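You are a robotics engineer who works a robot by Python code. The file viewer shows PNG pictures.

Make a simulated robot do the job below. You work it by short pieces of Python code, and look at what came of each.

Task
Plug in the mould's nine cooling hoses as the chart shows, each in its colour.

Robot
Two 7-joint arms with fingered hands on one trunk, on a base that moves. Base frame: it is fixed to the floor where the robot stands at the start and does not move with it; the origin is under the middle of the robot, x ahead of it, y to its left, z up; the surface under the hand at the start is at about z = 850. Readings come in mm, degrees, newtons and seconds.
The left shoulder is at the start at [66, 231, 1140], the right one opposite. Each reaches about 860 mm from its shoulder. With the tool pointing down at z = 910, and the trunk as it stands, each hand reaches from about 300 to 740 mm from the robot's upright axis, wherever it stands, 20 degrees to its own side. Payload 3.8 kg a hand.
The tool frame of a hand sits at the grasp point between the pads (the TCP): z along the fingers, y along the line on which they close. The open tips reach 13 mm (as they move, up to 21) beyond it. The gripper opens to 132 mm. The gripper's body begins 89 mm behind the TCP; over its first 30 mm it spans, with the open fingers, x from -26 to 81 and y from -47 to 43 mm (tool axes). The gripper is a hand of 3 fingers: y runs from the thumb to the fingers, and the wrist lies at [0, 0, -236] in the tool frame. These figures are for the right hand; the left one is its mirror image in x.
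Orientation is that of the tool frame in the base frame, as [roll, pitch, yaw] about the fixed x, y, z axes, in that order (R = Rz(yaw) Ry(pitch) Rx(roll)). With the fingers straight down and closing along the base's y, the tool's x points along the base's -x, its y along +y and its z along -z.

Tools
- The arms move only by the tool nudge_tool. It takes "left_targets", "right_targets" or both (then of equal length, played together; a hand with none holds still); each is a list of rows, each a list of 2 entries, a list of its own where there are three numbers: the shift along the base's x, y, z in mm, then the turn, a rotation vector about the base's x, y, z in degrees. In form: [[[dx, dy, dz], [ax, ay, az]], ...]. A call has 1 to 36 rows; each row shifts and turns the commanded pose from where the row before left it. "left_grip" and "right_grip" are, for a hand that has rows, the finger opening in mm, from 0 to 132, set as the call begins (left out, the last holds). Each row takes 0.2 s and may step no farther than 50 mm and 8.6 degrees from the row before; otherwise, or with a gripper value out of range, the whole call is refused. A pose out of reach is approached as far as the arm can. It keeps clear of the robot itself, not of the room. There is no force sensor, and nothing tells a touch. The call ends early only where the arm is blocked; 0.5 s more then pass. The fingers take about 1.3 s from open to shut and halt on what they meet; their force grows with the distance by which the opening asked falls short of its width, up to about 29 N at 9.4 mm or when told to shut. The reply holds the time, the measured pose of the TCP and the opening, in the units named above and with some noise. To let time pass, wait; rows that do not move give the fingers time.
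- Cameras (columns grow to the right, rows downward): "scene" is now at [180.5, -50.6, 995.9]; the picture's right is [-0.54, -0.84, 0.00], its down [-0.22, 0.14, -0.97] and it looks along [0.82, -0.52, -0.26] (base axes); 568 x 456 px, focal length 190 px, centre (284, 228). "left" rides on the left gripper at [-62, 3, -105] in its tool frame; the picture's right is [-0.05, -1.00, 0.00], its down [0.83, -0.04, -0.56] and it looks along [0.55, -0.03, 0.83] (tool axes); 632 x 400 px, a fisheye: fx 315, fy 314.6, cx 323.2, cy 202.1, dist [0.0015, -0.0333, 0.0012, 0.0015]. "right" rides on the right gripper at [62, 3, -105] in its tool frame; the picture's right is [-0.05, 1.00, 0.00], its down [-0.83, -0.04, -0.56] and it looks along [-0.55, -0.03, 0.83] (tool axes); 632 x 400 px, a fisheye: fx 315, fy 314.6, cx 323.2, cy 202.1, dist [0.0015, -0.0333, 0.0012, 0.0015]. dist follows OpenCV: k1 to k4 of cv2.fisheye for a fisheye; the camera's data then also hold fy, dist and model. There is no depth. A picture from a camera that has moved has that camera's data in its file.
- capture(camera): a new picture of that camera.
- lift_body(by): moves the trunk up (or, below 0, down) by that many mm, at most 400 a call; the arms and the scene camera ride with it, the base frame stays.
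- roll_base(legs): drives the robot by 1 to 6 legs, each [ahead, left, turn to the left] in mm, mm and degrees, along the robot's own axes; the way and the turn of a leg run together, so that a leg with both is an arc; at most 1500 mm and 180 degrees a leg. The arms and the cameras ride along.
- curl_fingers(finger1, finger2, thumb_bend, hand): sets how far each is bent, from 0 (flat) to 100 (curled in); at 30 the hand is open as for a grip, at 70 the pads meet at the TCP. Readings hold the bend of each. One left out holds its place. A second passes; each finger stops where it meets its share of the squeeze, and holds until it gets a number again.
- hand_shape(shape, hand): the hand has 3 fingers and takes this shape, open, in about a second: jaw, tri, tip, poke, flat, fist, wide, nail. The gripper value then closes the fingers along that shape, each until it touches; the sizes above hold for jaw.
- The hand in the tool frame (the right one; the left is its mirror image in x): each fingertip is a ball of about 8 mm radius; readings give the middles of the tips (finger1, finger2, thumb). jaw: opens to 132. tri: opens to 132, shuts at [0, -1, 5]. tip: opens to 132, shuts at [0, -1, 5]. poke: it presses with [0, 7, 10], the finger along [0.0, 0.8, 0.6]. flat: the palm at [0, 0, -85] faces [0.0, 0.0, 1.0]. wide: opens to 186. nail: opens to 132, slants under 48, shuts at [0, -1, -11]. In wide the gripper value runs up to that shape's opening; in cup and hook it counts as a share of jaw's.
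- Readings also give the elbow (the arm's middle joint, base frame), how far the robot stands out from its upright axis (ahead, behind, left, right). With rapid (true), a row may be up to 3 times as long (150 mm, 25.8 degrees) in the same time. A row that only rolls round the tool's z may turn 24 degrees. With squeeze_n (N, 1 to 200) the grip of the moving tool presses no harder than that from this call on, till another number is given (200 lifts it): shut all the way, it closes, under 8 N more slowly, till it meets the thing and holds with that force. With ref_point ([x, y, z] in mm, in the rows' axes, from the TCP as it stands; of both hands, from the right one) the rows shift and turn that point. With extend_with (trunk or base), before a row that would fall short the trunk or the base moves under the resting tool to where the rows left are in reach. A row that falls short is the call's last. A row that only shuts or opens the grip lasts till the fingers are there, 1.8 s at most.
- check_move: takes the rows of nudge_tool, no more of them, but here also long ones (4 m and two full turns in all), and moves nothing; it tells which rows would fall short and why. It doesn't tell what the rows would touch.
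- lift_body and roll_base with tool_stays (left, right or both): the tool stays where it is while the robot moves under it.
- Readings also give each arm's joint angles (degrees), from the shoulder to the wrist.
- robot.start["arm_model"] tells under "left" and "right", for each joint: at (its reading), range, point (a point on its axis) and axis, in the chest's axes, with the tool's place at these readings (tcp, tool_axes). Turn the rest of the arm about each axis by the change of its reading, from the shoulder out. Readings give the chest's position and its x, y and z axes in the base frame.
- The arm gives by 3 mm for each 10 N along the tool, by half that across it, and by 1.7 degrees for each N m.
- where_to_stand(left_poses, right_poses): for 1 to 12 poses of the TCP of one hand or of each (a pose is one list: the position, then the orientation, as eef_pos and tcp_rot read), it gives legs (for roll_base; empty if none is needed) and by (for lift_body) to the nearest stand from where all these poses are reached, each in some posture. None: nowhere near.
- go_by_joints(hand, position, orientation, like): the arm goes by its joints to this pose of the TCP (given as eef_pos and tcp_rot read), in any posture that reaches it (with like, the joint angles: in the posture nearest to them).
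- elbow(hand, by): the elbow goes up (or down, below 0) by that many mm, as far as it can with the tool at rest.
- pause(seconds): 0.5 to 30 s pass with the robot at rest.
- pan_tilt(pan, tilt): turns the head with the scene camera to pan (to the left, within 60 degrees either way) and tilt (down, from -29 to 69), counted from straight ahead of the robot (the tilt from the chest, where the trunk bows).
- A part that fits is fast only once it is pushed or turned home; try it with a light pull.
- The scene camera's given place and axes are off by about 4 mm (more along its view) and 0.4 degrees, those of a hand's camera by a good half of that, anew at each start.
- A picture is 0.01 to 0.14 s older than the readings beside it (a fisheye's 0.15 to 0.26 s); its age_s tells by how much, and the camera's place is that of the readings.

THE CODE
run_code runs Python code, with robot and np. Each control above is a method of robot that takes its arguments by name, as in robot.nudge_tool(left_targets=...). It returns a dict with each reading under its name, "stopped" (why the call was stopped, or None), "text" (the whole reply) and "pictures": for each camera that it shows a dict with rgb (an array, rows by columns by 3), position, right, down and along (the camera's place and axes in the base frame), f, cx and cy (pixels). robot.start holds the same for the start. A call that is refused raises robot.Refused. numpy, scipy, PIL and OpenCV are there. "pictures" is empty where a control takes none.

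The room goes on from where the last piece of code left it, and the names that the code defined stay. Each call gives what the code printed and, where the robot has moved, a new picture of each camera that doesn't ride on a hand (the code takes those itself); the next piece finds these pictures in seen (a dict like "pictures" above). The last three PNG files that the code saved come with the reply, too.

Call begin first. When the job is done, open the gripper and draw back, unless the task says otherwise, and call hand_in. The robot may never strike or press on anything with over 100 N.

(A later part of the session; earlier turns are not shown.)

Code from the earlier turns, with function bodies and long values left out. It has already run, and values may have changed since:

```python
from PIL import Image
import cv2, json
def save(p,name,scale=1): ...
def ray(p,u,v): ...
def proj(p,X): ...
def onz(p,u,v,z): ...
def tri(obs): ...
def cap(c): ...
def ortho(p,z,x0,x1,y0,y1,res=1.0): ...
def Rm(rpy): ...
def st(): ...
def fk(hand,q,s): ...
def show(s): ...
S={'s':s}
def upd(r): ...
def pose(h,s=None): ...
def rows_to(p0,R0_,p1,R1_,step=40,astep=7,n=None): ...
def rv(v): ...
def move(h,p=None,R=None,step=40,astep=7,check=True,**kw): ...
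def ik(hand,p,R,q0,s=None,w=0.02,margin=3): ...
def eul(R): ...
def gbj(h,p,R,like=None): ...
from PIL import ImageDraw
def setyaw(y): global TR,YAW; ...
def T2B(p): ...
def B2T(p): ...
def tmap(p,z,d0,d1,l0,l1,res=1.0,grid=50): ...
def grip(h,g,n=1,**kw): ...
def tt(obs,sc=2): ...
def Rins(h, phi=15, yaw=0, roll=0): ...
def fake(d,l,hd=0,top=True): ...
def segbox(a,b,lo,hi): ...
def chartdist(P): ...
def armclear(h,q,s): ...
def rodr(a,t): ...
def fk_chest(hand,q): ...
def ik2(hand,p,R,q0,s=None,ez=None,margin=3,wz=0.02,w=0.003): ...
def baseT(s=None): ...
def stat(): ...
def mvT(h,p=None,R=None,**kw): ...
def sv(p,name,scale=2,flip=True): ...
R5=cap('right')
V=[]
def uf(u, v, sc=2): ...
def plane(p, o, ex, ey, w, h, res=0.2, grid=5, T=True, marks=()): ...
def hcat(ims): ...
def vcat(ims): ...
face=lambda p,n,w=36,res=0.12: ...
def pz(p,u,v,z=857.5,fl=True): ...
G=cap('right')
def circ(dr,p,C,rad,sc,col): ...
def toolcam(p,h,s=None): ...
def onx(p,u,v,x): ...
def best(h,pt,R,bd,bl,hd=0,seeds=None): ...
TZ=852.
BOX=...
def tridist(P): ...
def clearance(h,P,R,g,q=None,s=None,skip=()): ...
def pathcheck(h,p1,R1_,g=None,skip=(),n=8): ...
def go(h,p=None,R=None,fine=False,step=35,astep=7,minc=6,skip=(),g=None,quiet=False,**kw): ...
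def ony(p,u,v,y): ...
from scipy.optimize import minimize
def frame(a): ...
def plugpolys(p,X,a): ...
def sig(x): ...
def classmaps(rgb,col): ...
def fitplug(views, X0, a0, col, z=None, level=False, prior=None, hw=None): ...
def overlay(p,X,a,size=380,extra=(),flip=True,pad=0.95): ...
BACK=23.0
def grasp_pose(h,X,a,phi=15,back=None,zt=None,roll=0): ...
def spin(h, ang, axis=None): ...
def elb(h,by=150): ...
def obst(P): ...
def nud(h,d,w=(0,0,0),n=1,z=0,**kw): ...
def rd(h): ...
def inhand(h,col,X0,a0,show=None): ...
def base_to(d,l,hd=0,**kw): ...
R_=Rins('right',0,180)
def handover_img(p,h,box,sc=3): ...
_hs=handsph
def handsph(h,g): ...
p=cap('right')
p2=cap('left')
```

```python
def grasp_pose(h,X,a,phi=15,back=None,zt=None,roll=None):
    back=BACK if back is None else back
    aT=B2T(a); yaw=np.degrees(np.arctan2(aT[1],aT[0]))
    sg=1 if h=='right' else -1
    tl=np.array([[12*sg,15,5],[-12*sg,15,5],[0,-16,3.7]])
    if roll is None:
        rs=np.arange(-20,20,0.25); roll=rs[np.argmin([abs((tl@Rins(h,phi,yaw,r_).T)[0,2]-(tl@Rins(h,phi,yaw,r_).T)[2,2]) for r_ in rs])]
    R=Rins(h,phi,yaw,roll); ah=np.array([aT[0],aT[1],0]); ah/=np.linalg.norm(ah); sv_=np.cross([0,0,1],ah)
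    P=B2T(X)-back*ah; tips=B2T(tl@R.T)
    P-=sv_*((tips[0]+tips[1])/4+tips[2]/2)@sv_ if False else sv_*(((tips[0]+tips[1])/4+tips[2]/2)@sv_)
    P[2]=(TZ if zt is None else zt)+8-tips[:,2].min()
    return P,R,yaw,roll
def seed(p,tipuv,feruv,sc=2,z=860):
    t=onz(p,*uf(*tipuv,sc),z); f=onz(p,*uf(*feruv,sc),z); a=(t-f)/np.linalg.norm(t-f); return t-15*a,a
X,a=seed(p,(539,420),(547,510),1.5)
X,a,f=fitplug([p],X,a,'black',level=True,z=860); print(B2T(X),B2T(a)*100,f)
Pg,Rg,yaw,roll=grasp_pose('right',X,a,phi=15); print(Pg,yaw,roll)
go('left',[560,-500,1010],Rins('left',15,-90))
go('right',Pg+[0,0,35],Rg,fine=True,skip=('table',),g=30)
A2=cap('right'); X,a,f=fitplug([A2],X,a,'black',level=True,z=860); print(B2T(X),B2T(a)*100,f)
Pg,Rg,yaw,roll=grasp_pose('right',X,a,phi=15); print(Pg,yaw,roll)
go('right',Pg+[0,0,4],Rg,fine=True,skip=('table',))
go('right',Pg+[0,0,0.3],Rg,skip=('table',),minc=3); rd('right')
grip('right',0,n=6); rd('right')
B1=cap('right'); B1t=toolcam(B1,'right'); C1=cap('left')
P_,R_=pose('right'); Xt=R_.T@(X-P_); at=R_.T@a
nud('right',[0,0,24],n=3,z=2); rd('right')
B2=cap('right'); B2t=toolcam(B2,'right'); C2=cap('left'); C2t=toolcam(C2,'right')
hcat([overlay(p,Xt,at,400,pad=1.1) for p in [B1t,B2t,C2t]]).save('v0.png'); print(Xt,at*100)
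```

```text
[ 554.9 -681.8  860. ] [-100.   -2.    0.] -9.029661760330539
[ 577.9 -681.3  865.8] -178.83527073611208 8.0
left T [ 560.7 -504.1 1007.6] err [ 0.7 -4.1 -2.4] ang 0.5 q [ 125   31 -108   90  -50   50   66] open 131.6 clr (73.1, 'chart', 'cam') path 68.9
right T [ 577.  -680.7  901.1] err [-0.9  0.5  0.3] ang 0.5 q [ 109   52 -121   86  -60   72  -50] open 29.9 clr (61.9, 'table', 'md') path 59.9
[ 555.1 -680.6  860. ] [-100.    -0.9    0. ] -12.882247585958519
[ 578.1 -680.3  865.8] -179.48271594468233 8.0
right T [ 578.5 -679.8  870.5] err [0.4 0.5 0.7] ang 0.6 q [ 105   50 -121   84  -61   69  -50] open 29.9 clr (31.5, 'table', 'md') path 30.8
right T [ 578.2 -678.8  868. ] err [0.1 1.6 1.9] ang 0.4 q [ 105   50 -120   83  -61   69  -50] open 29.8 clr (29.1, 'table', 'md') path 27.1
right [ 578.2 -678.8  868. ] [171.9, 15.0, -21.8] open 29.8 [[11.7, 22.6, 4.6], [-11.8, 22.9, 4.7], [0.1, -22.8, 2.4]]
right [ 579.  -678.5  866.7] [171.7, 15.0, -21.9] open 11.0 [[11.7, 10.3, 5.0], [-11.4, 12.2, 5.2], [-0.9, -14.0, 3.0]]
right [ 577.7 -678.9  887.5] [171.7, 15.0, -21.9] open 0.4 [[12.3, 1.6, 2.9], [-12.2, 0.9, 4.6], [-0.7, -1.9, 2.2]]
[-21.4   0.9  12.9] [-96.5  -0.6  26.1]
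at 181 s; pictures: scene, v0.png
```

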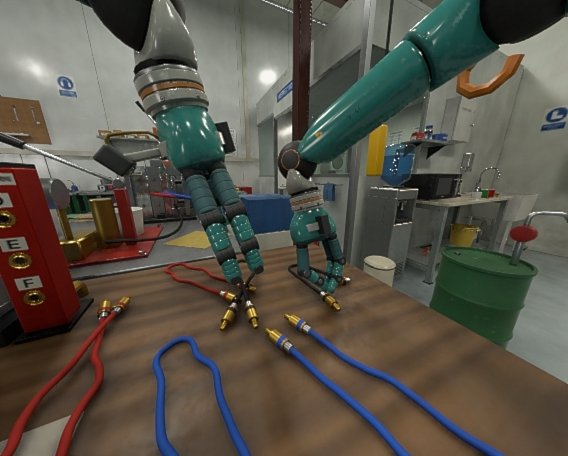

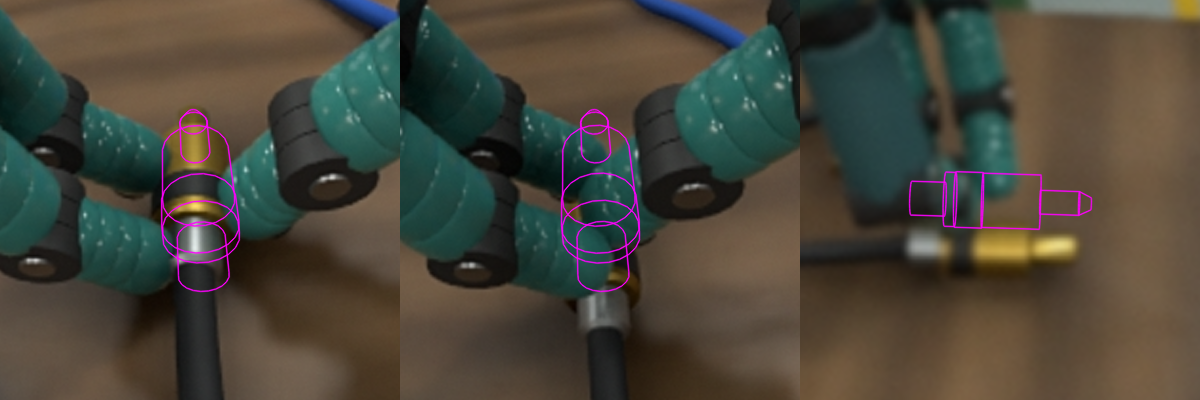

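```python
def pitchyaw(h,a):
    sg=-1 if h=='right' else 1
    return np.degrees(np.arctan2(a[2],sg*a[0])),np.degrees(np.arcsin(a[1]))
def tips(h):
    P_,R_=pose(h); return B2T(np.array(S['s'][h+'_fingertips'])@R_.T+P_)
def trygrasp(h,col,X,a,phi,back,g=30,press=0.8,other=None,lift=24,sq=200):
    Pg,Rg,yaw,roll=grasp_pose(h,X,a,phi=phi,back=back)
    go(h,Pg+[0,0,30],Rg,fine=True,skip=('table',),g=g,quiet=True)
    A2=cap(h); X,a,f=fitplug([A2],X,a,col,level=True,z=860); print('plug',B2T(X),B2T(a)*100,round(f,1))
    Pg,Rg,yaw,roll=grasp_pose(h,X,a,phi=phi,back=back); print('aim',Pg,round(yaw,1),roll)
    go(h,Pg+[0,0,4],Rg,fine=True,skip=('table',))
    for i in range(6):
        z=tips(h)[:,2].min()-(TZ+8)
        if z<0.25: break
        nud(h,[0,0,-min(z+0.2,2.0)],z=1)
    print('tips z',tips(h)[:,2])
    grip(h,0,n=5,squeeze_n=sq); rd(h)
    B1t=toolcam(cap(h),h)
    P_,R_=pose(h); Xt=R_.T@(X-P_); at=R_.T@a
    nud(h,[0,0,3],n=5); nud(h,[0,0,lift-3],n=3,z=2); rd(h)
    vs=[toolcam(cap(c),h) for c in [h]+([other] if other else [])]
    Xh,ah,f=fitplug(vs,Xt,at,col); print('expected',Xt,np.round(pitchyaw(h,at),1),'in hand',Xh,np.round(pitchyaw(h,ah),1),round(f,1))
    hcat([overlay(B1t,Xt,at,380,pad=1.0)]+[overlay(v,Xh,ah,380,pad=1.0) for v in vs]).save('v0.png')
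    return X,a,Xh,ah
grip('right',30)
X=X+5*a
X,a,Xh,ah=trygrasp('right','black',X,a,5,24,other='left')
```

```text
plug [ 552.2 -684.7  860. ] [-100.    -1.6    0. ] -14.3
aim [ 576.2 -684.5  864.9] -179.1 4.25
right T [ 575.9 -684.8  867.4] err [-0.4 -0.2 -1.5] ang 0.3 q [ 108   57 -123   96  -71   57  -43] open 29.9 clr (32.1, 'table', 'md') path 33.7
tips z [862.2 863.8 859.4]
right [ 575.  -683.7  865.2] [175.5, 4.8, -20.2] open 11.5 [[11.3, 11.3, 5.5], [-11.9, 12.6, 4.9], [-0.3, -13.8, 3.2]]
right [ 575.7 -684.   888.7] [175.5, 4.8, -20.3] open 11.6 [[11.3, 11.3, 5.5], [-11.9, 12.6, 4.9], [-0.3, -13.8, 3.2]]
expected [-22.3   0.3   7.1] [4.8 0.1] in hand [-21.    1.    7.4] [ 7.9 -2.2] -14.0
at 195 s; pictures: scene, v0.png
```

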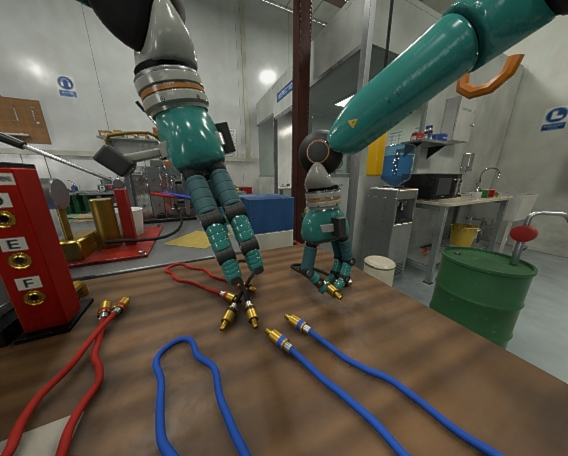

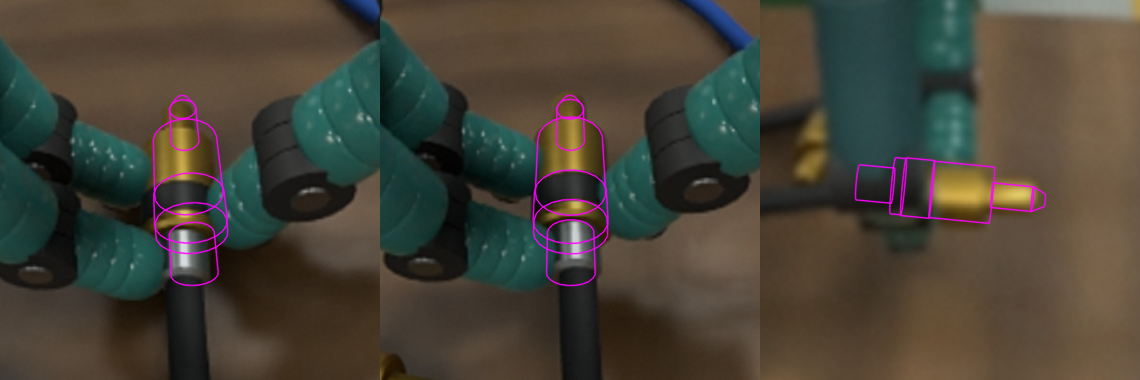

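```python
nud('right',[0,0,40],n=2); nud('right',[0,0,-40],n=2)
upd(robot.pause(seconds=20)); rd('right')
vs=[toolcam(cap(c),'right') for c in ['right','left']]
X1,a1,f=fitplug(vs,Xh,ah,'black'); print(X1,np.round(pitchyaw('right',a1),1),f)
X1,a1,f=fitplug(vs[:1],Xh,ah,'black'); print(X1,np.round(pitchyaw('right',a1),1),f)
for nm,o in [('top FR up',[(V[0],583,153),(R5,561,453),(G,880,372)]),('top FR low',[(V[0],586,248),(R5,561,489),(V[2],1077,141)]),('top FL up',[(V[2],35,131),(G,140,403),(R5,56,455)]),('top FL low',[(V[2],52,201),(G,160,446)]),('mould TR',[(V[0],498,256),(R5,511,492)]),('mould seam R',[(V[1],513,221),(V[0],523,428)])]:
    X_,e=tri([(p,*uf(u,v)) for p,u,v in o]); print(nm,B2T(X_),e)
```

```text
right [ 574.3 -686.5  890. ] [175.6, 4.9, -20.2] open 11.6 [[11.3, 11.3, 5.5], [-11.9, 12.6, 4.9], [-0.3, -13.8, 3.2]]
[-21.3   0.9   7.8] [ 7.6 -2.2] -14.497323157945855
[-30.6   0.5  18.4] [-0.5 -1.8] -13.510725387114746
top FR up [ 694.2 -199.7 1111.4] [2.5, 1.5, 1.6]
top FR low [ 694.8 -198.6 1086.7] [1.7, 0.3, 1.1]
top FL up [ 697.4   94.1 1110. ] [4.7, 1.1, 2.6]
top FL low [ 694.4   95.8 1087.6] [2.3, 1.6]
mould TR [ 696.3 -176.3 1083.8] [1.2, 0.7]
mould seam R [ 699.9 -174.3 1014.8] [0.6, 0.5]
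at 217 s; pictures: scene
```

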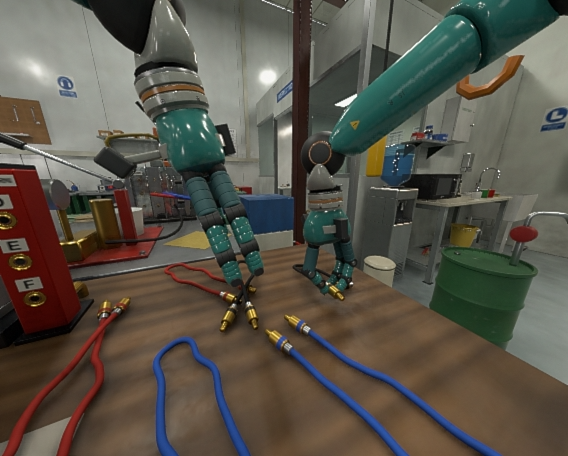

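```python
BOX['top']=([693,-201,1085],[885,97,1113])
P_,R_=pose('right'); pt=B2T(P_)
go('right',[pt[0],pt[1],866.5],R_,step=8,skip=('table',),minc=3)
grip('right',32)
go('right',[pt[0],pt[1],1000],R_,step=25,skip=('table',))
go('left',[560,-330,1220],Rins('left',10,-60))
go('right',[560,-680,1200],Rins('right',10,120),g=60)
stat()
base_to(130,230)
stat()
robot.pan_tilt(pan=0,tilt=20)
```

```text
right T [ 576.8 -683.3  867.3] err [2.5 3.2 0.8] ang 0.1 q [ 107   57 -122   96  -71   57  -43] open 11.6 clr (32.4, 'table', 'md') path 31.6
right T [ 572.3 -688.1  999.1] err [-2.  -1.6 -0.9] ang 0.4 q [ 123   65 -120  100  -63   71  -47] open 33.2 clr (99.0, 'table', 'tip') path 48.8
left T [ 559.2 -331.6 1222.4] err [-0.8 -1.6  2.4] ang 0.3 q [ 147   58 -113   92  -41   77   81] open 131.6 clr (93.6, 'chart', 'tip') path 49.5
right T [ 559.7 -679.7 1200.5] err [-0.3  0.3  0.5] ang 0.3 q [ 140   71 -119   86  -41   90    0] open 59.3 clr (333.3, 'table', 'tip') path 157.2
t 225.6 base [ 122.  -423.8   -0.4] chest [ 103.  -424.3 1184.9]
  left [ 559.  -331.4 1220.7] q [144.9, 56.9, -113.3, 91.7, -40.9, 76.4, 80.1] elbow [ 334.5  -77.9 1450.6] open 131.6 clear 340
  right [ 559.7 -679.7 1200.5] q [139.5, 70.8, -119.3, 85.8, -41.4, 90.0, 0.4] elbow [ 312.4 -845.7 1413.6] open 59.3 clear 480
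base [122.5  73.8   0.7] stopped in leg 1: the robot was blocked (the scanner: something stands in the base's way); the commanded pose is now the measured one
t 234.4 base [122.5  73.8   0.7] chest [ 103.4   72.1 1183.1]
  left [ 556.   173.7 1221.8] q [145.0, 56.9, -113.3, 91.8, -40.9, 76.4, 80.1] elbow [ 326.3  420.7 1453.1] open 131.6 clear 365
  right [ 565.2 -175.3 1201.6] q [139.5, 70.9, -119.2, 85.8, -41.4, 90.0, 0.3] elbow [ 319.5 -345.7 1412. ] open 59.3 clear 311
at 236 s; pictures: scene
```

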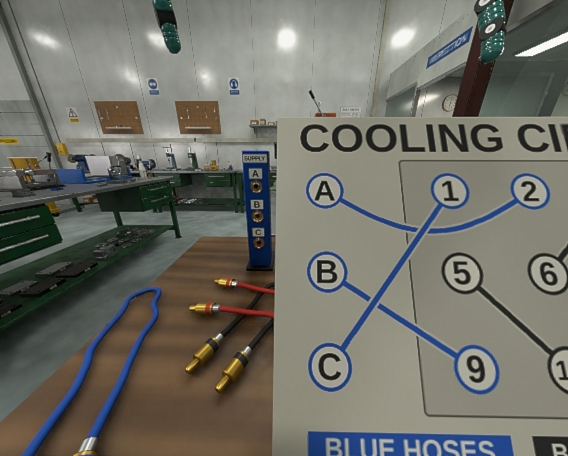

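```python
go('left',[600,170,1200],Rins('left',0,-60))
spin('left',-205)
go('left',[590,130,1040],Rins('left',0,90),g=60)
elb('left')
p=cap('left'); sv(p,'l.png',1.5)
tmap(p,860,330,800,0,400,0.6).save('v0.png')
```

```text
left T [ 602.2  170.9 1198.9] err [ 2.2  0.9 -1.1] ang 0.5 q [ 139   44 -114   74  -42   86   74] open 131.6 clr (93.0, 'chart', 'tip') path 92.9
left q [ 120   47  -81   75  -64  101 -120]
left T [ 591.   130.1 1038.6] err [ 1.   0.1 -1.4] ang 0.6 q [ 108   42  -85   87  -73   85 -114] open 61.8 clr (43.5, 'top', 'mj') path 23.7
left elbow [ 370.3  251.7 1435.2] q [ 144   23 -146   86  -13   53 -150] None
at 247 s; pictures: scene, l.png, v0.png
```

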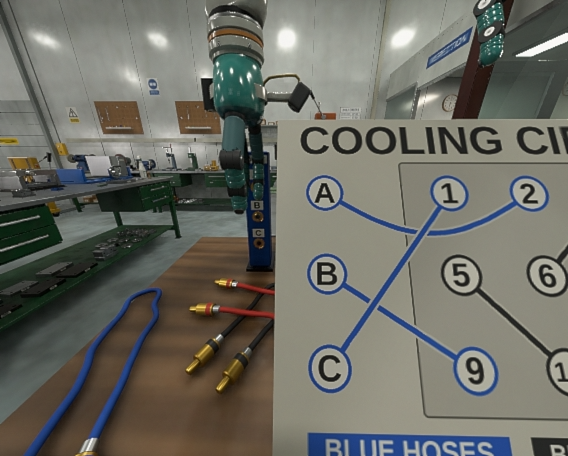

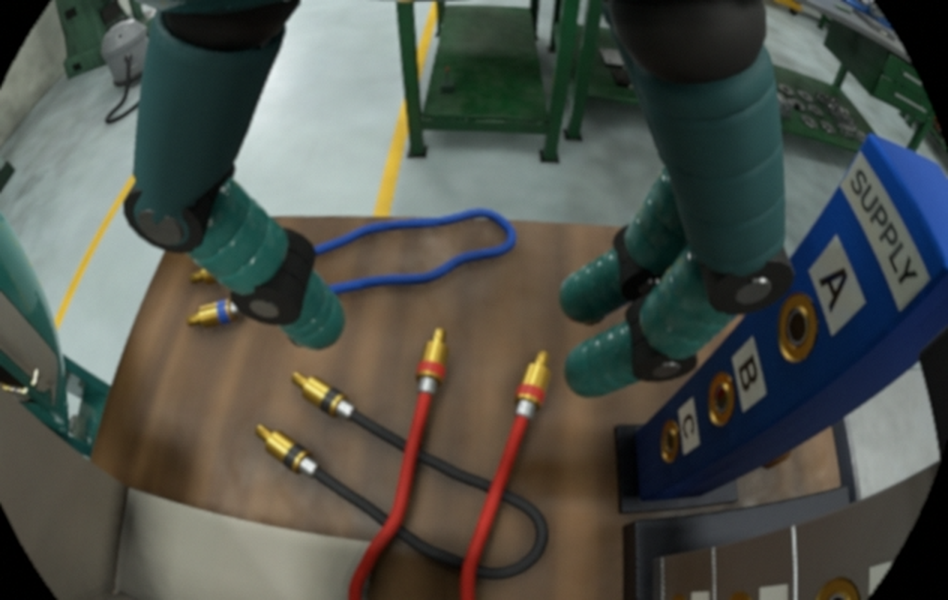

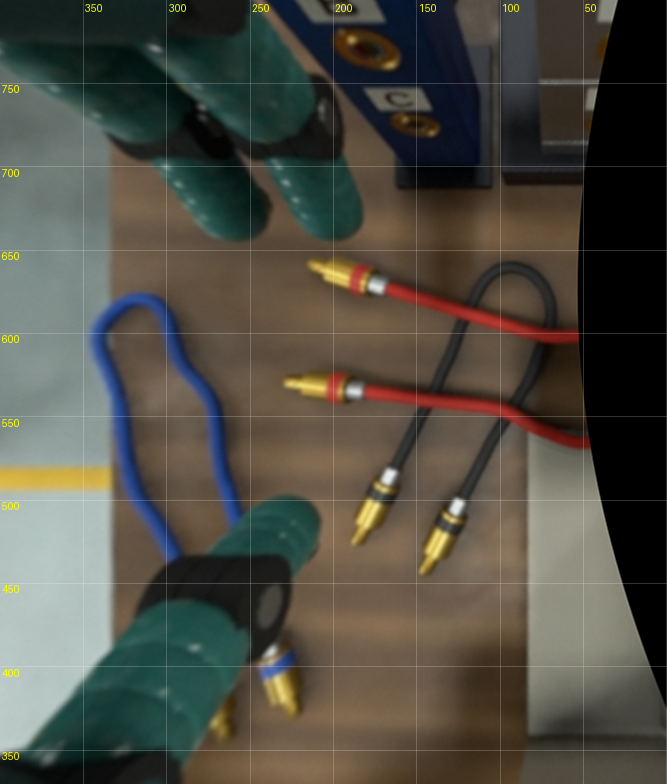

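```python
def spheres(h,P,R,g,q,s=None):
    nm,A=handsph(h,g); C=A[:,:3]@R.T+P; rad=A[:,3]
    _,_,pts,_=fk(h,q,s or S['s']); t=np.linspace(0,1,12)[:,None]
    return nm+['fore']*12+['upper']*12,np.vstack([C,pts[5]+(pts[3]-pts[5])*t,pts[3]+(pts[1]-pts[3])*t]),np.r_[rad,46+10*t[:,0],np.full(12,60)]
OTH={'left':'right','right':'left'}
def clearance(h,P,R,g,q=None,s=None,skip=()):
    nm,C,rad=spheres(h,P,R,g,q,s); res=[]
    for k,dv in obst(B2T(C)).items():
        c=dv-rad
        if k in skip: c=np.where(np.array([n in('tip','dj') for n in nm]),99,c)
        if 'all'+k in skip: continue
        i=np.argmin(c); res.append((round(float(c[i]),1),k,nm[i]))
    if s is None or 'left_eef_pos' in s:
        o=OTH[h]; n2,C2,r2=spheres(o,*pose(o),S['s'][o+'_opening'],S['s'][o+'_joint angles'])
        D=np.linalg.norm(C[:,None]-C2[None],axis=2)-rad[:,None]-r2[None]; i,j=np.unravel_index(D.argmin(),D.shape)
        res.append((round(float(D[i,j]),1),'other '+n2[j],nm[i]))
    return sorted(res)
X1,a1=seed(p,(543,353),(524,416),1.5); X1,a1,f=fitplug([p],X1,a1,'red',level=True,z=860); print(B2T(X1),B2T(a1)*100,f)
X2,a2=seed(p,(440,329),(427,392),1.5); X2,a2,f=fitplug([p],X2,a2,'red',level=True,z=860); print(B2T(X2),B2T(a2)*100,f)
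go('left',[560,430,1080],Rins('left',0,90))
Pg,Rg,yaw,roll=grasp_pose('right',X1,a1,phi=5,back=24); print(Pg,yaw,roll)
q,e,an=ik2('right',T2B(Pg),Rg,[125,10,-140,70,-10,35,40],ez=1400,wz=0.01); print(q,e,an,clearance('right',T2B(Pg),Rg,30,q,None,('table',))[:4])
```

```text
[638.8 203.6 860. ] [31.1 95.   0. ] -5.353560712490554
[570.5 218.1 860. ] [14.3 99.   0. ] -4.743761175649751
left T [ 557.6  426.9 1080.9] err [-2.4 -3.1  0.9] ang 0.1 q [ 132   82 -123  100  -62   78 -150] open 60.2 clr (228.6, 'table', 'tip') path 51.4
[631.2 180.8 864.9] 71.86498493380765 4.25
[ 116.7   -2.6 -144.    45.9   -7.8   54.9   53.2] 0.02782611558883766 0.006232540842107228 [(13.7, 'blue', 'wrist'), (15.6, 'chart', 'fore'), (19.3, 'blueb', 'dj'), (29.7, 'table', 'md')]
at 250 s; pictures: scene
```

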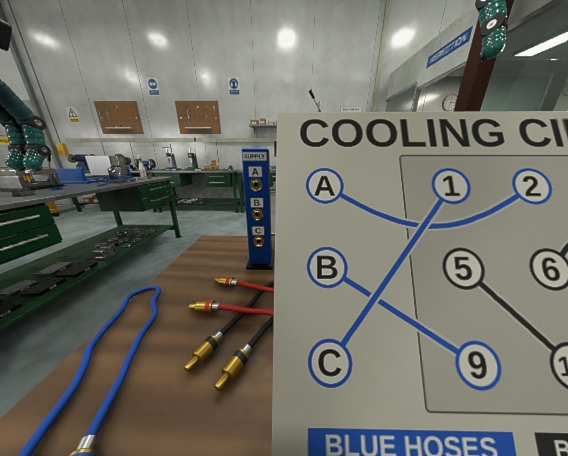

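```python
def evalpose(h,pt,R,bd,bl,hd,g=20,j3=-135,skip=('table',)):
    s=fake(bd,bl,hd); out=[]
    for j7 in [100,-60]:
        q,e,an=ik2(h,T2B(pt),R,[120,40,-120,80,-40,50,j7],s,ez=1400,wz=0.01)
        if e<1 and an<0.5:
            # let the elbow sag as it does in practice
            ez=fk(h,q,s)[2][3,2]-15; q2,e2,a2=ik2(h,T2B(pt),R,q,s,ez=ez,wz=0.05)
            c=[x for x in clearance(h,T2B(pt),R,g,q2,s,skip) if x[2] in('fore','upper')]
            nm,C,rad=spheres(h,T2B(pt),R,g,q2,s); fc=(obst(B2T(C))['chart']-rad)[-24:].min()
            out.append((round(fc),np.round(q2).astype(int).tolist()))
    return max(out) if out else None
for hd in [0,15,30]: print('pick R',hd,evalpose('right',Pg,Rg,122,70,hd))
for bl,hd in [(-100,0),(-200,0),(-300,0),(-100,-15),(-200,-15),(0,0)]:
    print(bl,hd,'L12',evalpose('left',[660,-141,921],Rins('left',8),130,bl,hd),'RF',evalpose('right',[660,-236,921],Rins('right',8),130,bl,hd))
```

```text
pick R 0 (9, [110, 2, -124, 44, -35, 60, 63])
pick R 15 (53, [115, 22, -132, 70, -34, 45, 72])
pick R 30 (78, [115, 42, -136, 90, -47, 37, 86])
-100 0 L12 (65, [123, 13, -129, 67, -43, 49, 144]) RF (72, [123, 37, -135, 89, -54, 41, 139])
-200 0 L12 (72, [124, 27, -133, 82, -48, 42, 142]) RF (71, [124, 23, -133, 79, -47, 43, 143])
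-300 0 L12 (72, [122, 41, -136, 90, -55, 41, 137]) RF (62, [122, 10, -128, 62, -43, 52, 145])
-100 -15 L12 (81, [124, 31, -134, 87, -52, 42, 158]) RF (57, [121, 18, -131, 69, -42, 47, 124])
-200 -15 L12 (83, [124, 47, -137, 99, -64, 40, 159]) RF (50, [121, 6, -126, 58, -41, 53, 130])
0 0 L12 (36, [115, -3, -119, 38, -48, 65, 144]) RF (68, [120, 51, -136, 92, -59, 42, 131])
at 250 s; pictures: none, as the robot has not moved
```

```python
def turn_base(a,**kw):
    r=upd(robot.roll_base(legs=[[0,0,float(a)]],**kw)); print('base',baseT(),r['stopped']); return r
turn_base(20); stat()
go('right',[620,170,1150],Rins('right',0,72))
elb('right')
go('right',[620,178,1000],Rg,g=30)
elb('right')
p=cap('right')
X1,a1,f=fitplug([p],X1,a1,'red',level=True,z=860); print(B2T(X1),B2T(a1)*100,f)
sv(p,'r.png',1.5)
```

```text
base [122.9  71.6  21.5] None
t 251.1 base [122.9  71.6  21.5] chest [ 107.    66.6 1182.8]
  left [ 404.7  556.7 1079.6] q [131.9, 82.4, -123.1, 99.7, -61.7, 77.9, -150.5] elbow [ 109.7  578.7 1364.4] open 60.2 clear 481
  right [ 621.9   -4.4 1200.9] q [140.7, 71.4, -119.1, 86.2, -41.6, 90.5, 0.7] elbow [ 454.4 -251.7 1411.9] open 59.3 clear 253
right T [ 619.1  170.7 1152.3] err [-0.9  0.7  2.3] ang 0.2 q [ 142   40 -126   75  -34   77   78] open 59.3 clr (59.5, 'blue', 'tip') path 55.5
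right elbow [ 431.6  -55.9 1443.2] q [ 145   34 -138   74  -23   73   71] None
right T [ 620.9  178.3 1002.7] err [0.9 0.3 2.7] ang 0.4 q [ 128   40 -128   85  -39   54   81] open 30.8 clr (24.5, 'blue', 'mj') path 20.5
right elbow [ 473.   -42.3 1398.4] q [ 136   32 -142   85  -19   48   68] None
[640.4 201.2 860. ] [31.2 95.   0. ] -9.04125700747544
at 257 s; pictures: scene, r.png
```

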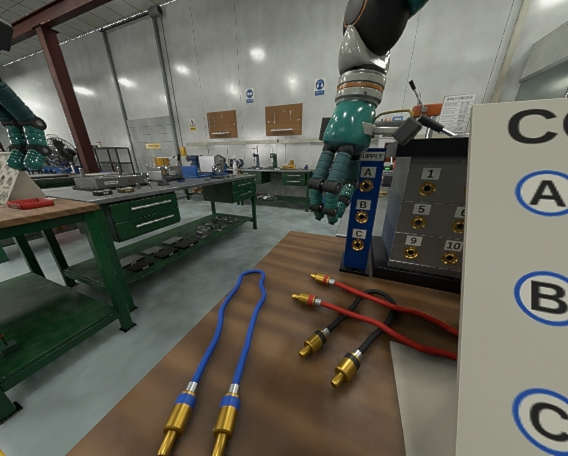

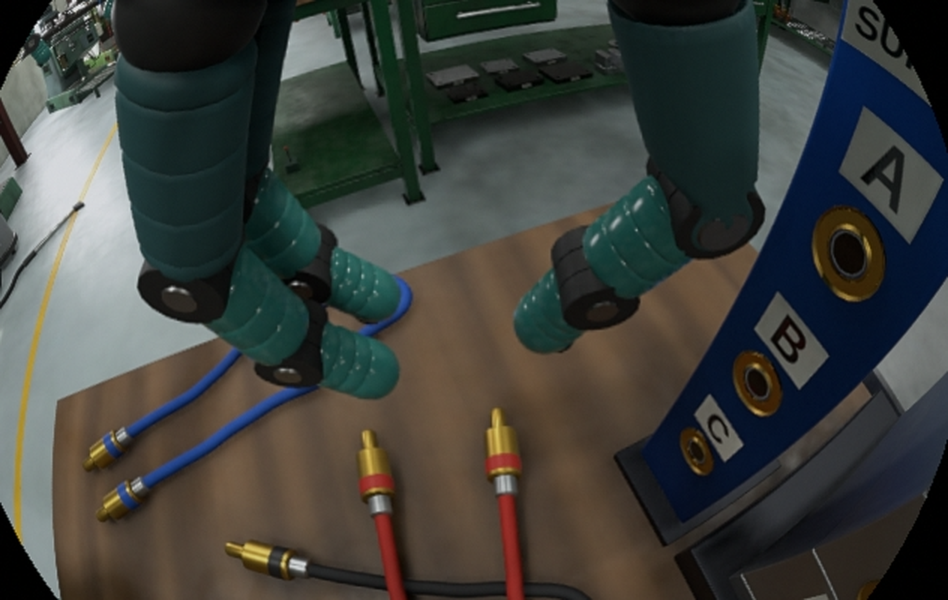

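```python
def _prep(p,X0,a0,col,U=4):
    al=np.vstack([o[2] for o in plugpolys(p,X0,a0)]); m=max(14,int(0.45*np.ptp(al,axis=0).max()))
    x0,y0=np.maximum(al.min(0).astype(int)-m,0); x1,y1=al.max(0).astype(int)+m
    crop=cv2.resize(p['rgb'][y0:y1,x0:x1],None,fx=U,fy=U,interpolation=cv2.INTER_CUBIC); cm=classmaps(crop,col)
    return (p,np.array([x0,y0]),np.stack([np.zeros_like(cm['b']),cm['b'],cm['s']*0.8,cm['c']*(0.4 if col=='black' else 0.7)]),np.ptp(al,axis=0).max())
def _cost(data,X,a,U=4):
    tot=0
    for p,o,M,sz in data:
        lab=np.zeros(M.shape[1:],np.uint8)
        for _,c,poly in plugpolys(p,X,a):
            cv2.fillConvexPoly(lab,np.round(((poly-o+0.5)*U-0.5)*16).astype(np.int32),{'b':1,'s':2,'c':3}[c],cv2.LINE_8,4)
        tot-=sum(M[k][lab==k].sum() for k in (1,2,3))/U**2/sz
    return tot
def hpar(h,x):
    # x: back, y at thumb, z at thumb, pitch, yaw -> shoulder point and axis in the tool frame
    sg=-1 if h=='right' else 1; pt,yw=np.radians(x[3]),np.radians(x[4])
    a=np.array([sg*np.cos(pt)*np.cos(yw),np.sin(yw),np.sin(pt)*np.cos(yw)])
    return np.array([0,x[1],x[2]])+x[0]*a,a
HX={}
def fithand(h,col,views,x0=(23,0.5,4.6,6,0),zs=0.5):
    x0=np.array(x0,float); X0,a0=hpar(h,x0); data=[_prep(p,X0,a0,col) for p in views]
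    def cost(x): return _cost(data,*hpar(h,x))+0.05*((x[2]-4.6)/zs)**2
    best=None
    for start in [x0,x0+[2,0,0,-6,0]]:
        x=start
        for k in [1,0.4]:
            o=minimize(cost,x,method='Nelder-Mead',options=dict(initial_simplex=np.vstack([x,x+np.diag([3,1.5,0.6,5,4])*k]),xatol=0.08,fatol=1e-3,maxfev=250)); x=o.x
        if best is None or o.fun<best.fun: best=o
    HX[h]=best.x; print(h,'in hand: back %.1f y %.1f z %.1f pitch %.1f yaw %.1f'%tuple(best.x),'f %.1f'%best.fun)
    return hpar(h,best.x)
def pick(h,col,X,a,phi=5,back=24,g=30,lift=24,z=860,roll=None,zt=None,minc=6):
    Pg,Rg,yaw,rl=grasp_pose(h,X,a,phi=phi,back=back,roll=roll,zt=zt)
    go(h,Pg+[0,0,30],Rg,fine=True,skip=('table',),g=g,quiet=True,minc=minc)
    A2=cap(h); X,a,f=fitplug([A2],X,a,col,level=True,z=z); print('plug',B2T(X),B2T(a)*100,round(f,1)); o0=overlay(A2,X,a,330)
    Pg,Rg,yaw,rl=grasp_pose(h,X,a,phi=phi,back=back,roll=roll,zt=zt); print('aim',Pg,round(yaw,1),rl)
    go(h,Pg+[0,0,4],Rg,fine=True,skip=('table',),minc=minc)
    for i in range(6):
        zz=tips(h)[:,2].min()-((TZ if zt is None else zt)+8)
        if zz<0.25: break
        nud(h,[0,0,-min(zz+0.2,2.0)],z=1)
    print('tips z',tips(h)[:,2])
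    grip(h,0,n=5); rd(h)
    B1t=toolcam(cap(h),h); P_,R_=pose(h); Xt=R_.T@(X-P_); at=R_.T@a
    nud(h,[0,0,3],n=5); nud(h,[0,0,lift-3],n=3,z=2); rd(h)
    v=toolcam(cap(h),h); ims=[o0,overlay(B1t,Xt,at,330,pad=1.0)]
    if S['s'][h+'_opening']>6:
        Xh,ah=fithand(h,col,[v]); ims.append(overlay(v,Xh,ah,330,pad=1.0))
    else: print('LOST'); ims.append(overlay(v,Xt,at,330,pad=1.0))
    hcat(ims).save('v0.png')
    return X,a
fithand('right','black',vs[:1]); fithand('right','black',vs,zs=5)
go('right',Pg+[0,0,70],Rg); elb('right')
X1,a1=pick('right','red',X1,a1)
```

```text
right in hand: back 21.5 y 1.6 z 4.9 pitch 7.0 yaw -1.7 f -12.8
right in hand: back 21.6 y 1.6 z 5.3 pitch 7.7 yaw -2.2 f -14.4
right T [628.8 179.3 935.5] err [-2.3 -1.5  0.6] ang 0.3 q [ 125   33 -136   83  -32   45   74] open 31.3 clr (16.4, 'blue', 'mj') path 14.4
right elbow [ 489.4  -21.5 1360.7] q [ 129   27 -146   82  -16   42   64] None
plug [640.5 205.6 860. ] [32.3 94.6  0. ] -13.1
aim [632.6 183.  864.9] 71.1 4.25
right T [632.7 184.9 871.1] err [0.1 2.  2.2] ang 0.3 q [ 115   31 -131   79  -41   43   80] open 31.3 clr (11.2, 'blue', 'fore') path 12.7
tips z [862.3 863.7 860.8]
right [635.  183.7 864.5] [176.0, 5.1, -129.8] open 16.5 [[12.4, 11.4, 4.5], [-11.6, 12.2, 4.1], [0.6, -15.9, 2.8]]
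right [634.9 182.5 884.3] [175.5, 5.0, -129.8] open 16.5 [[12.4, 11.4, 4.5], [-11.6, 12.2, 4.1], [-0.6, -16.4, 3.3]]
right in hand: back 19.2 y 0.8 z 4.9 pitch 10.8 yaw -2.7 f -13.8
at 276 s; pictures: scene, v0.png
```

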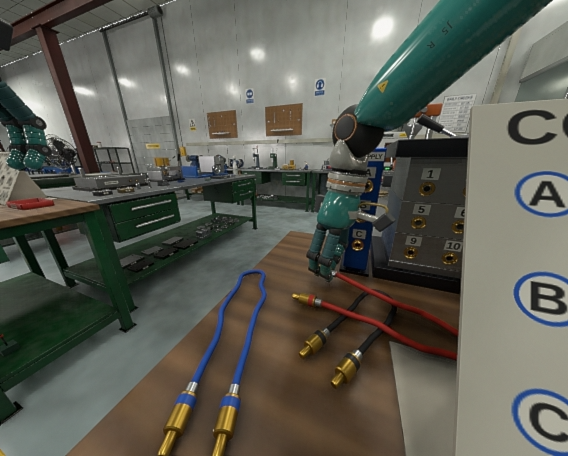

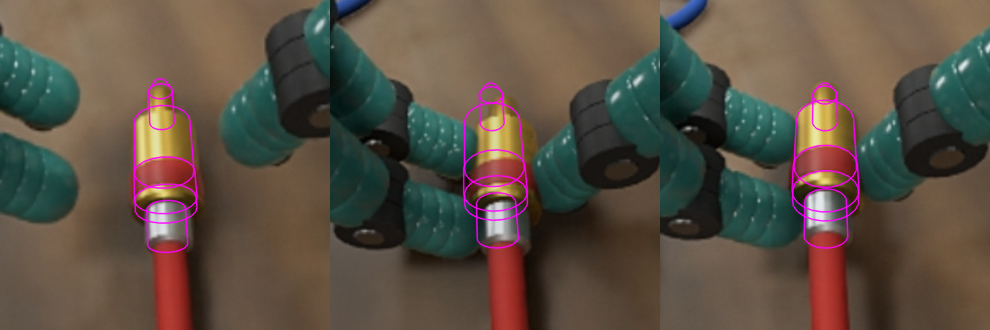

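```python
go('right',[625,170,960],step=20,skip=('table',))
go('right',[610,80,1000],Rins('right',5,45),step=20)
i1=cap('scene')
go('right',[610,-10,1020],Rins('right',5,20),step=20)
rd('right')
save(cap('scene'),'s.png',2)
```

```text
right T [623.8 172.6 958.3] err [-1.2  2.6 -1.7] ang 0.0 q [ 124   39 -128   86  -41   50   82] open 15.8 clr (23.9, 'blue', 'mj') path 14.4
right T [ 609.    79.6 1000. ] err [-1.  -0.4  0. ] ang 0.1 q [ 130   57 -127  107  -61   52  120] open 14.8 clr (36.0, 'chart', 'cam') path 27.1
right T [ 607.2  -11.5 1019.6] err [-2.8 -1.5 -0.4] ang 0.6 q [ 129   74 -124  115  -70   62  143] open 14.8 clr (21.7, 'chart', 'cam') path 23.5
right [ 607.2  -11.5 1019.6] [-179.7, 4.5, 179.5] open 14.8 [[12.4, 11.4, 4.5], [-11.8, 11.5, 5.1], [0.1, -15.8, 2.6]]
at 280 s; pictures: scene, s.png
```

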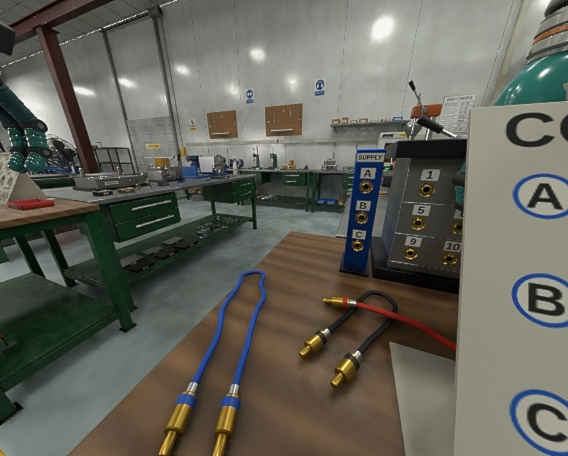

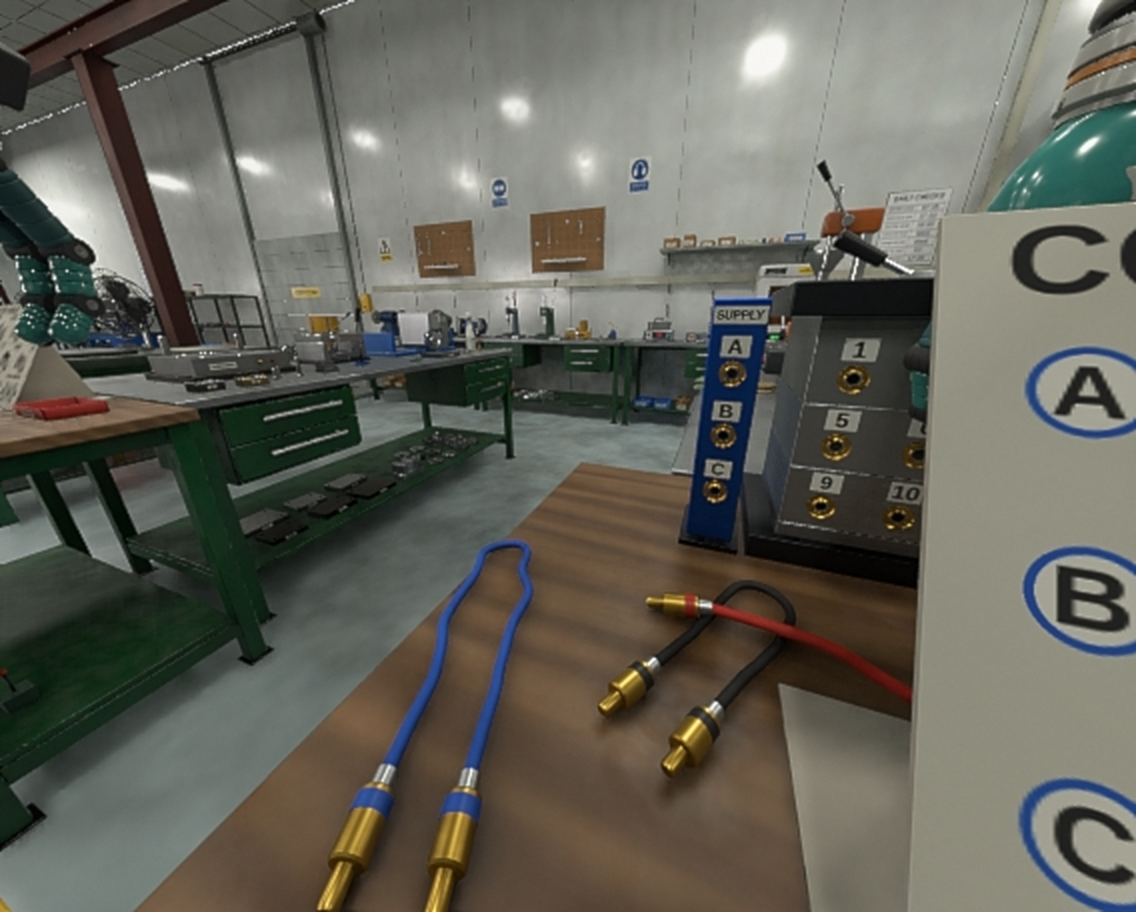

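```python
turn_base(-17,tool_stays='right'); stat()
go('left',[570,190,1000],Rins('left',0,90),g=30)
elb('left')
p=cap('left'); sv(p,'l.png',1.5)
```

```text
base [122.5  73.2   3.6] None
t 283.4 base [122.5  73.2   3.6] chest [ 106.7   71.9 1181.6]
  left [ 538.5  449.4 1081.1] q [132.5, 82.4, -123.4, 99.8, -61.6, 78.1, -150.4] elbow [ 259.4  556.1 1364. ] open 60.0 clear 426
  right [ 607.8  -14.3 1021.9] q [125.2, 51.4, -114.1, 98.5, -62.6, 61.9, 132.8] elbow [ 429.5 -248.4 1362.1] open 14.8 clear 169
left T [ 568.6  190.  1005.2] err [-1.4  0.   5.2] ang 0.2 q [ 123   46 -112   98  -60   64 -122] open 30.2 clr (67.7, 'chart', 'cam') path 68.9
left elbow [ 372.5  316.2 1426.9] q [ 142   32 -142   97  -28   47 -144] None
at 288 s; pictures: scene, l.png
```

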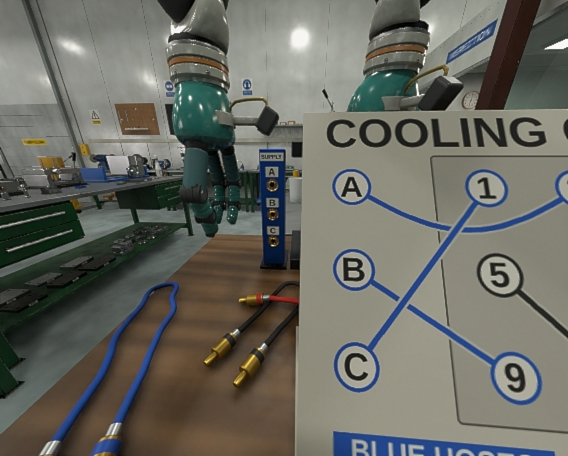

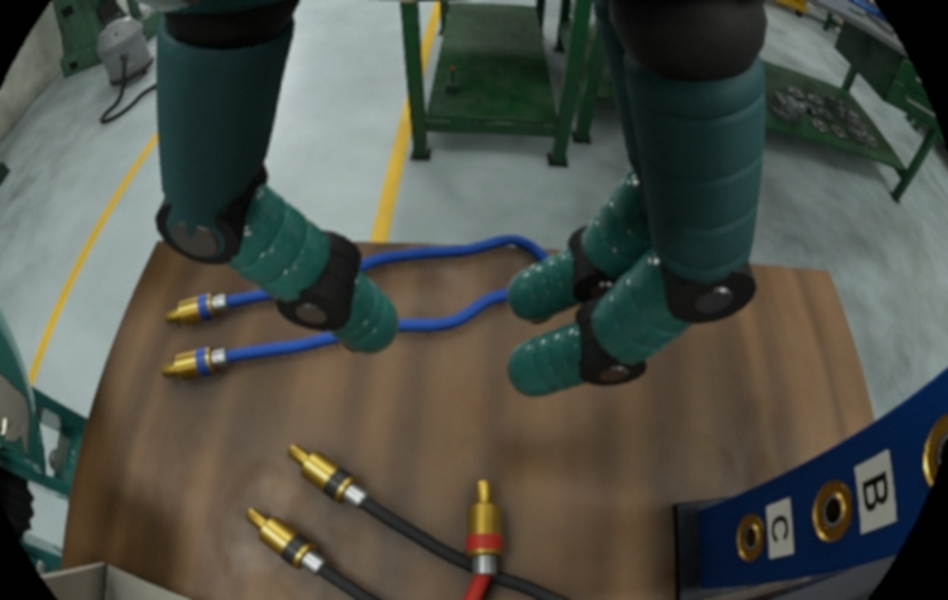

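```python
go('left',[560,300,1050],Rins('left',0,90))
go('right',[615,70,960],Rins('right',5,50),step=20)
i1=cap('scene')
go('right',[615,120,940],Rins('right',5,65),step=15)
i2=cap('scene')
hcat([Image.fromarray(i['rgb'][220:400,150:330]).resize((540,540),Image.LANCZOS) for i in [i1,i2]]).save('v0.png')
```

```text
left T [ 557.3  300.3 1048.9] err [-2.7  0.3 -1.1] ang 0.2 q [ 138   59 -131  102  -50   62 -140] open 30.2 clr (152.9, 'blue', 'mj') path 75.5
right T [615.1  68.8 960.8] err [ 0.1 -1.2  0.8] ang 0.4 q [ 116   38 -108   88  -66   60  107] open 14.8 clr (43.0, 'rib', 'cam') path 21.4
right T [616.  122.9 938.2] err [ 1.   2.9 -1.8] ang 0.6 q [ 112   30 -105   80  -67   61   94] open 14.8 clr (38.3, 'blue', 'mj') path 39.3
at 292 s; pictures: scene, v0.png
```

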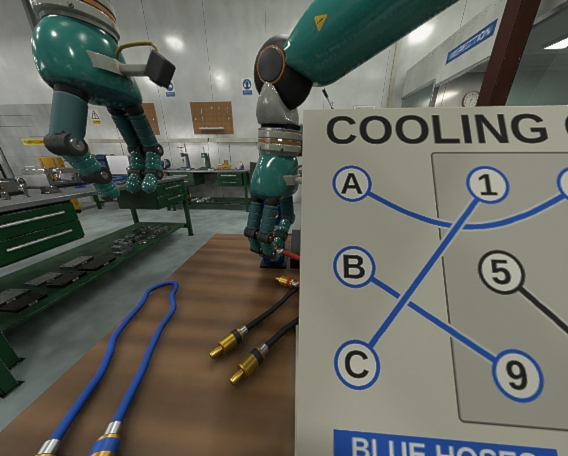

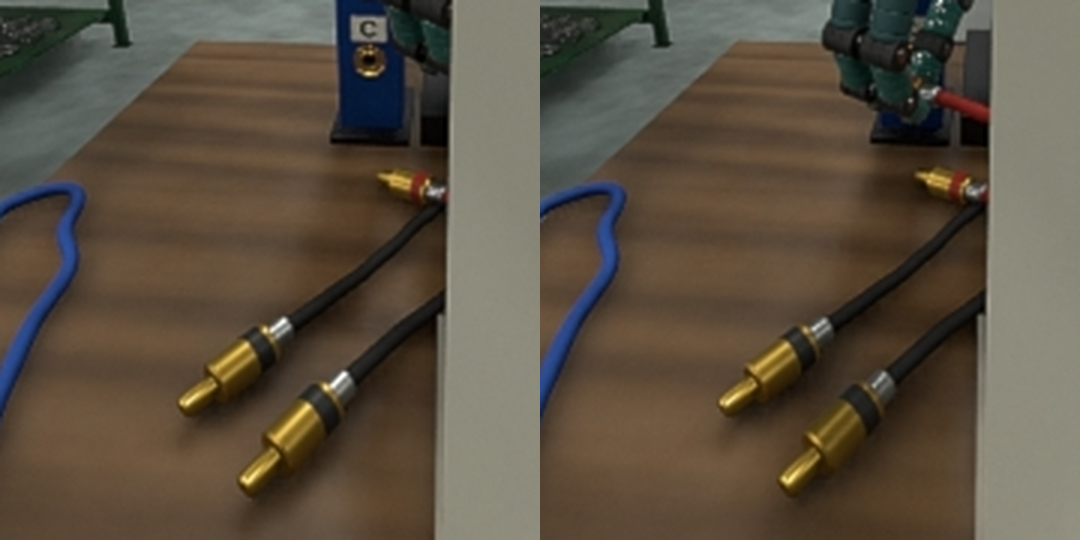

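```python
go('left',[560,470,1050],Rins('left',0,90))
go('right',[605,170,1100],Rins('right',15,70),step=20)
i1=cap('scene')
go('right',[590,240,1260],Rins('right',40,70),step=20)
i2=cap('scene')
go('right',[580,280,1380],Rins('right',60,70),step=20)
robot.pan_tilt(pan=20,tilt=-5); upd(robot.pause(seconds=1.5))
i3=cap('scene'); save(i3,'s.png',2); rd('right')
```

```text
left T [ 560.5  471.8 1050.6] err [0.5 1.8 0.6] ang 0.2 q [ 124   81 -119   94  -63   76 -158] open 30.2 clr (220.7, 'table', 'tip') path 92.3
right T [ 604.6  171.6 1101. ] err [-0.4  1.6  1. ] ang 0.5 q [123  34 -94  79 -60  68  89] open 14.8 clr (61.4, 'blue', 'dj') path 40.7
right T [ 589.3  239.2 1258.5] err [-0.7 -0.8 -1.5] ang 0.3 q [130  40 -84  82 -58  56  94] open 14.8 clr (150.3, 'other cam', 'tip') path 70.6
right T [ 581.8  278.1 1382.1] err [ 1.8 -1.9  2.1] ang 0.6 q [132  42 -77  79 -59  45  96] open 14.8 clr (152.1, 'other wrist', 'tip') path 144.4
right [ 581.9  277.9 1381.6] [179.8, 59.9, -130.5] open 14.8 [[12.4, 11.4, 4.5], [-11.8, 11.5, 5.1], [-0.1, -14.3, 2.4]]
at 303 s; pictures: scene, s.png
```

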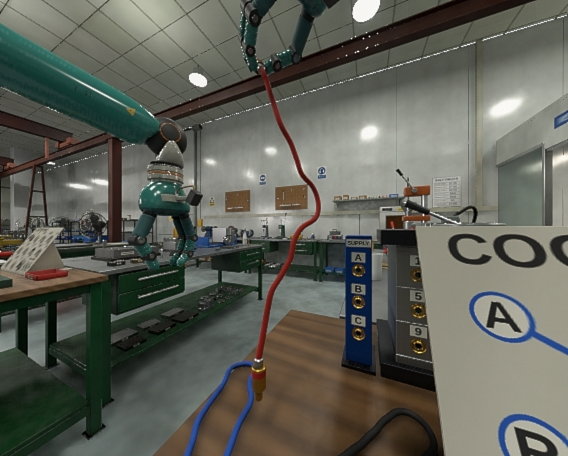

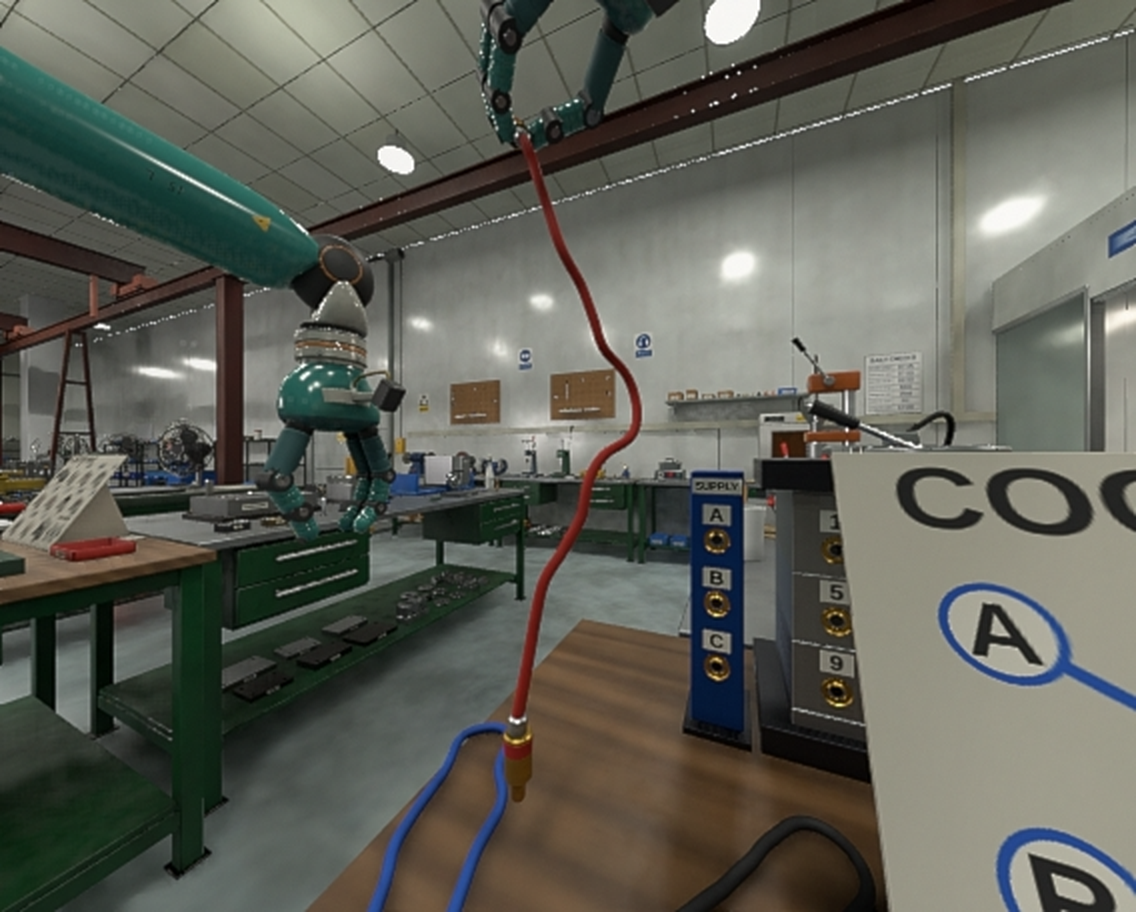

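```python
go('right',[560,280,1470],Rins('right',70,70),step=15)
upd(robot.pause(seconds=2))
i3=cap('scene'); save(i3,'s.png',1.5)
for yw in [110,135,160]:
    Rt=Rins('left',-82,yw); Pt=np.array([555,255,1000.])-90*B2T(Rt[:,2])
    for q0 in [S['s']['left_joint angles'],[60,60,-60,110,-60,30,-100],[20,40,-20,100,-90,30,-90]]:
        q,e,an=ik2('left',T2B(Pt),Rt,q0,ez=1150,wz=0.005); print(yw,np.round(q),round(e,1),round(an,1),B2T(fk('left',q,S['s'])[2][3]),clearance('left',T2B(Pt),Rt,30,q)[0])
```

```text
right T [ 558.7  282.2 1470.1] err [-1.3  2.2  0.1] ang 0.2 q [136  43 -74  77 -60  41  99] open 14.8 clr (196.2, 'other wrist', 'tip') path 156.5
110 [  11.   63.   -5.  103.  -39.   58. -169.] 0.0 0.0 [ 148.9  602.5 1033. ] (140.0, 'table', 'tip')
110 [  11.   63.   -5.  103.  -39.   58. -169.] 0.0 0.0 [ 148.9  602.5 1033. ] (140.0, 'table', 'tip')
110 [  11.   63.   -5.  103.  -39.   58. -169.] 0.0 0.0 [ 148.9  602.5 1033. ] (140.0, 'table', 'tip')
135 [ -12.   73.   -2.  132.  -38.   12. -169.] 0.0 0.0 [  64.8  622.3 1086.9] (139.9, 'table', 'tip')
135 [ -12.   73.   -2.  132.  -38.   12. -169.] 0.0 0.0 [  64.8  622.3 1086.9] (139.9, 'table', 'tip')
135 [ -12.   73.   -2.  132.  -38.   12. -169.] 0.0 0.0 [  64.8  622.3 1086.9] (139.9, 'table', 'tip')
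160 [  89.   75. -144.  141.  -69.  -81. -133.] 35.3 8.3 [ 306.7  583.3 1223.5] (106.9, 'table', 'fore')
160 [  -9.   67.  -23.  141.  -53.  -23. -169.] 32.7 8.4 [  64.1  606.  1044.4] (111.8, 'table', 'fore')
160 [ -17.   26.    0.  141. -128.   27. -113.] 32.7 7.6 [ -4.4 448.5 907.1] (109.8, 'table', 'fore')
at 308 s; pictures: scene, s.png
```

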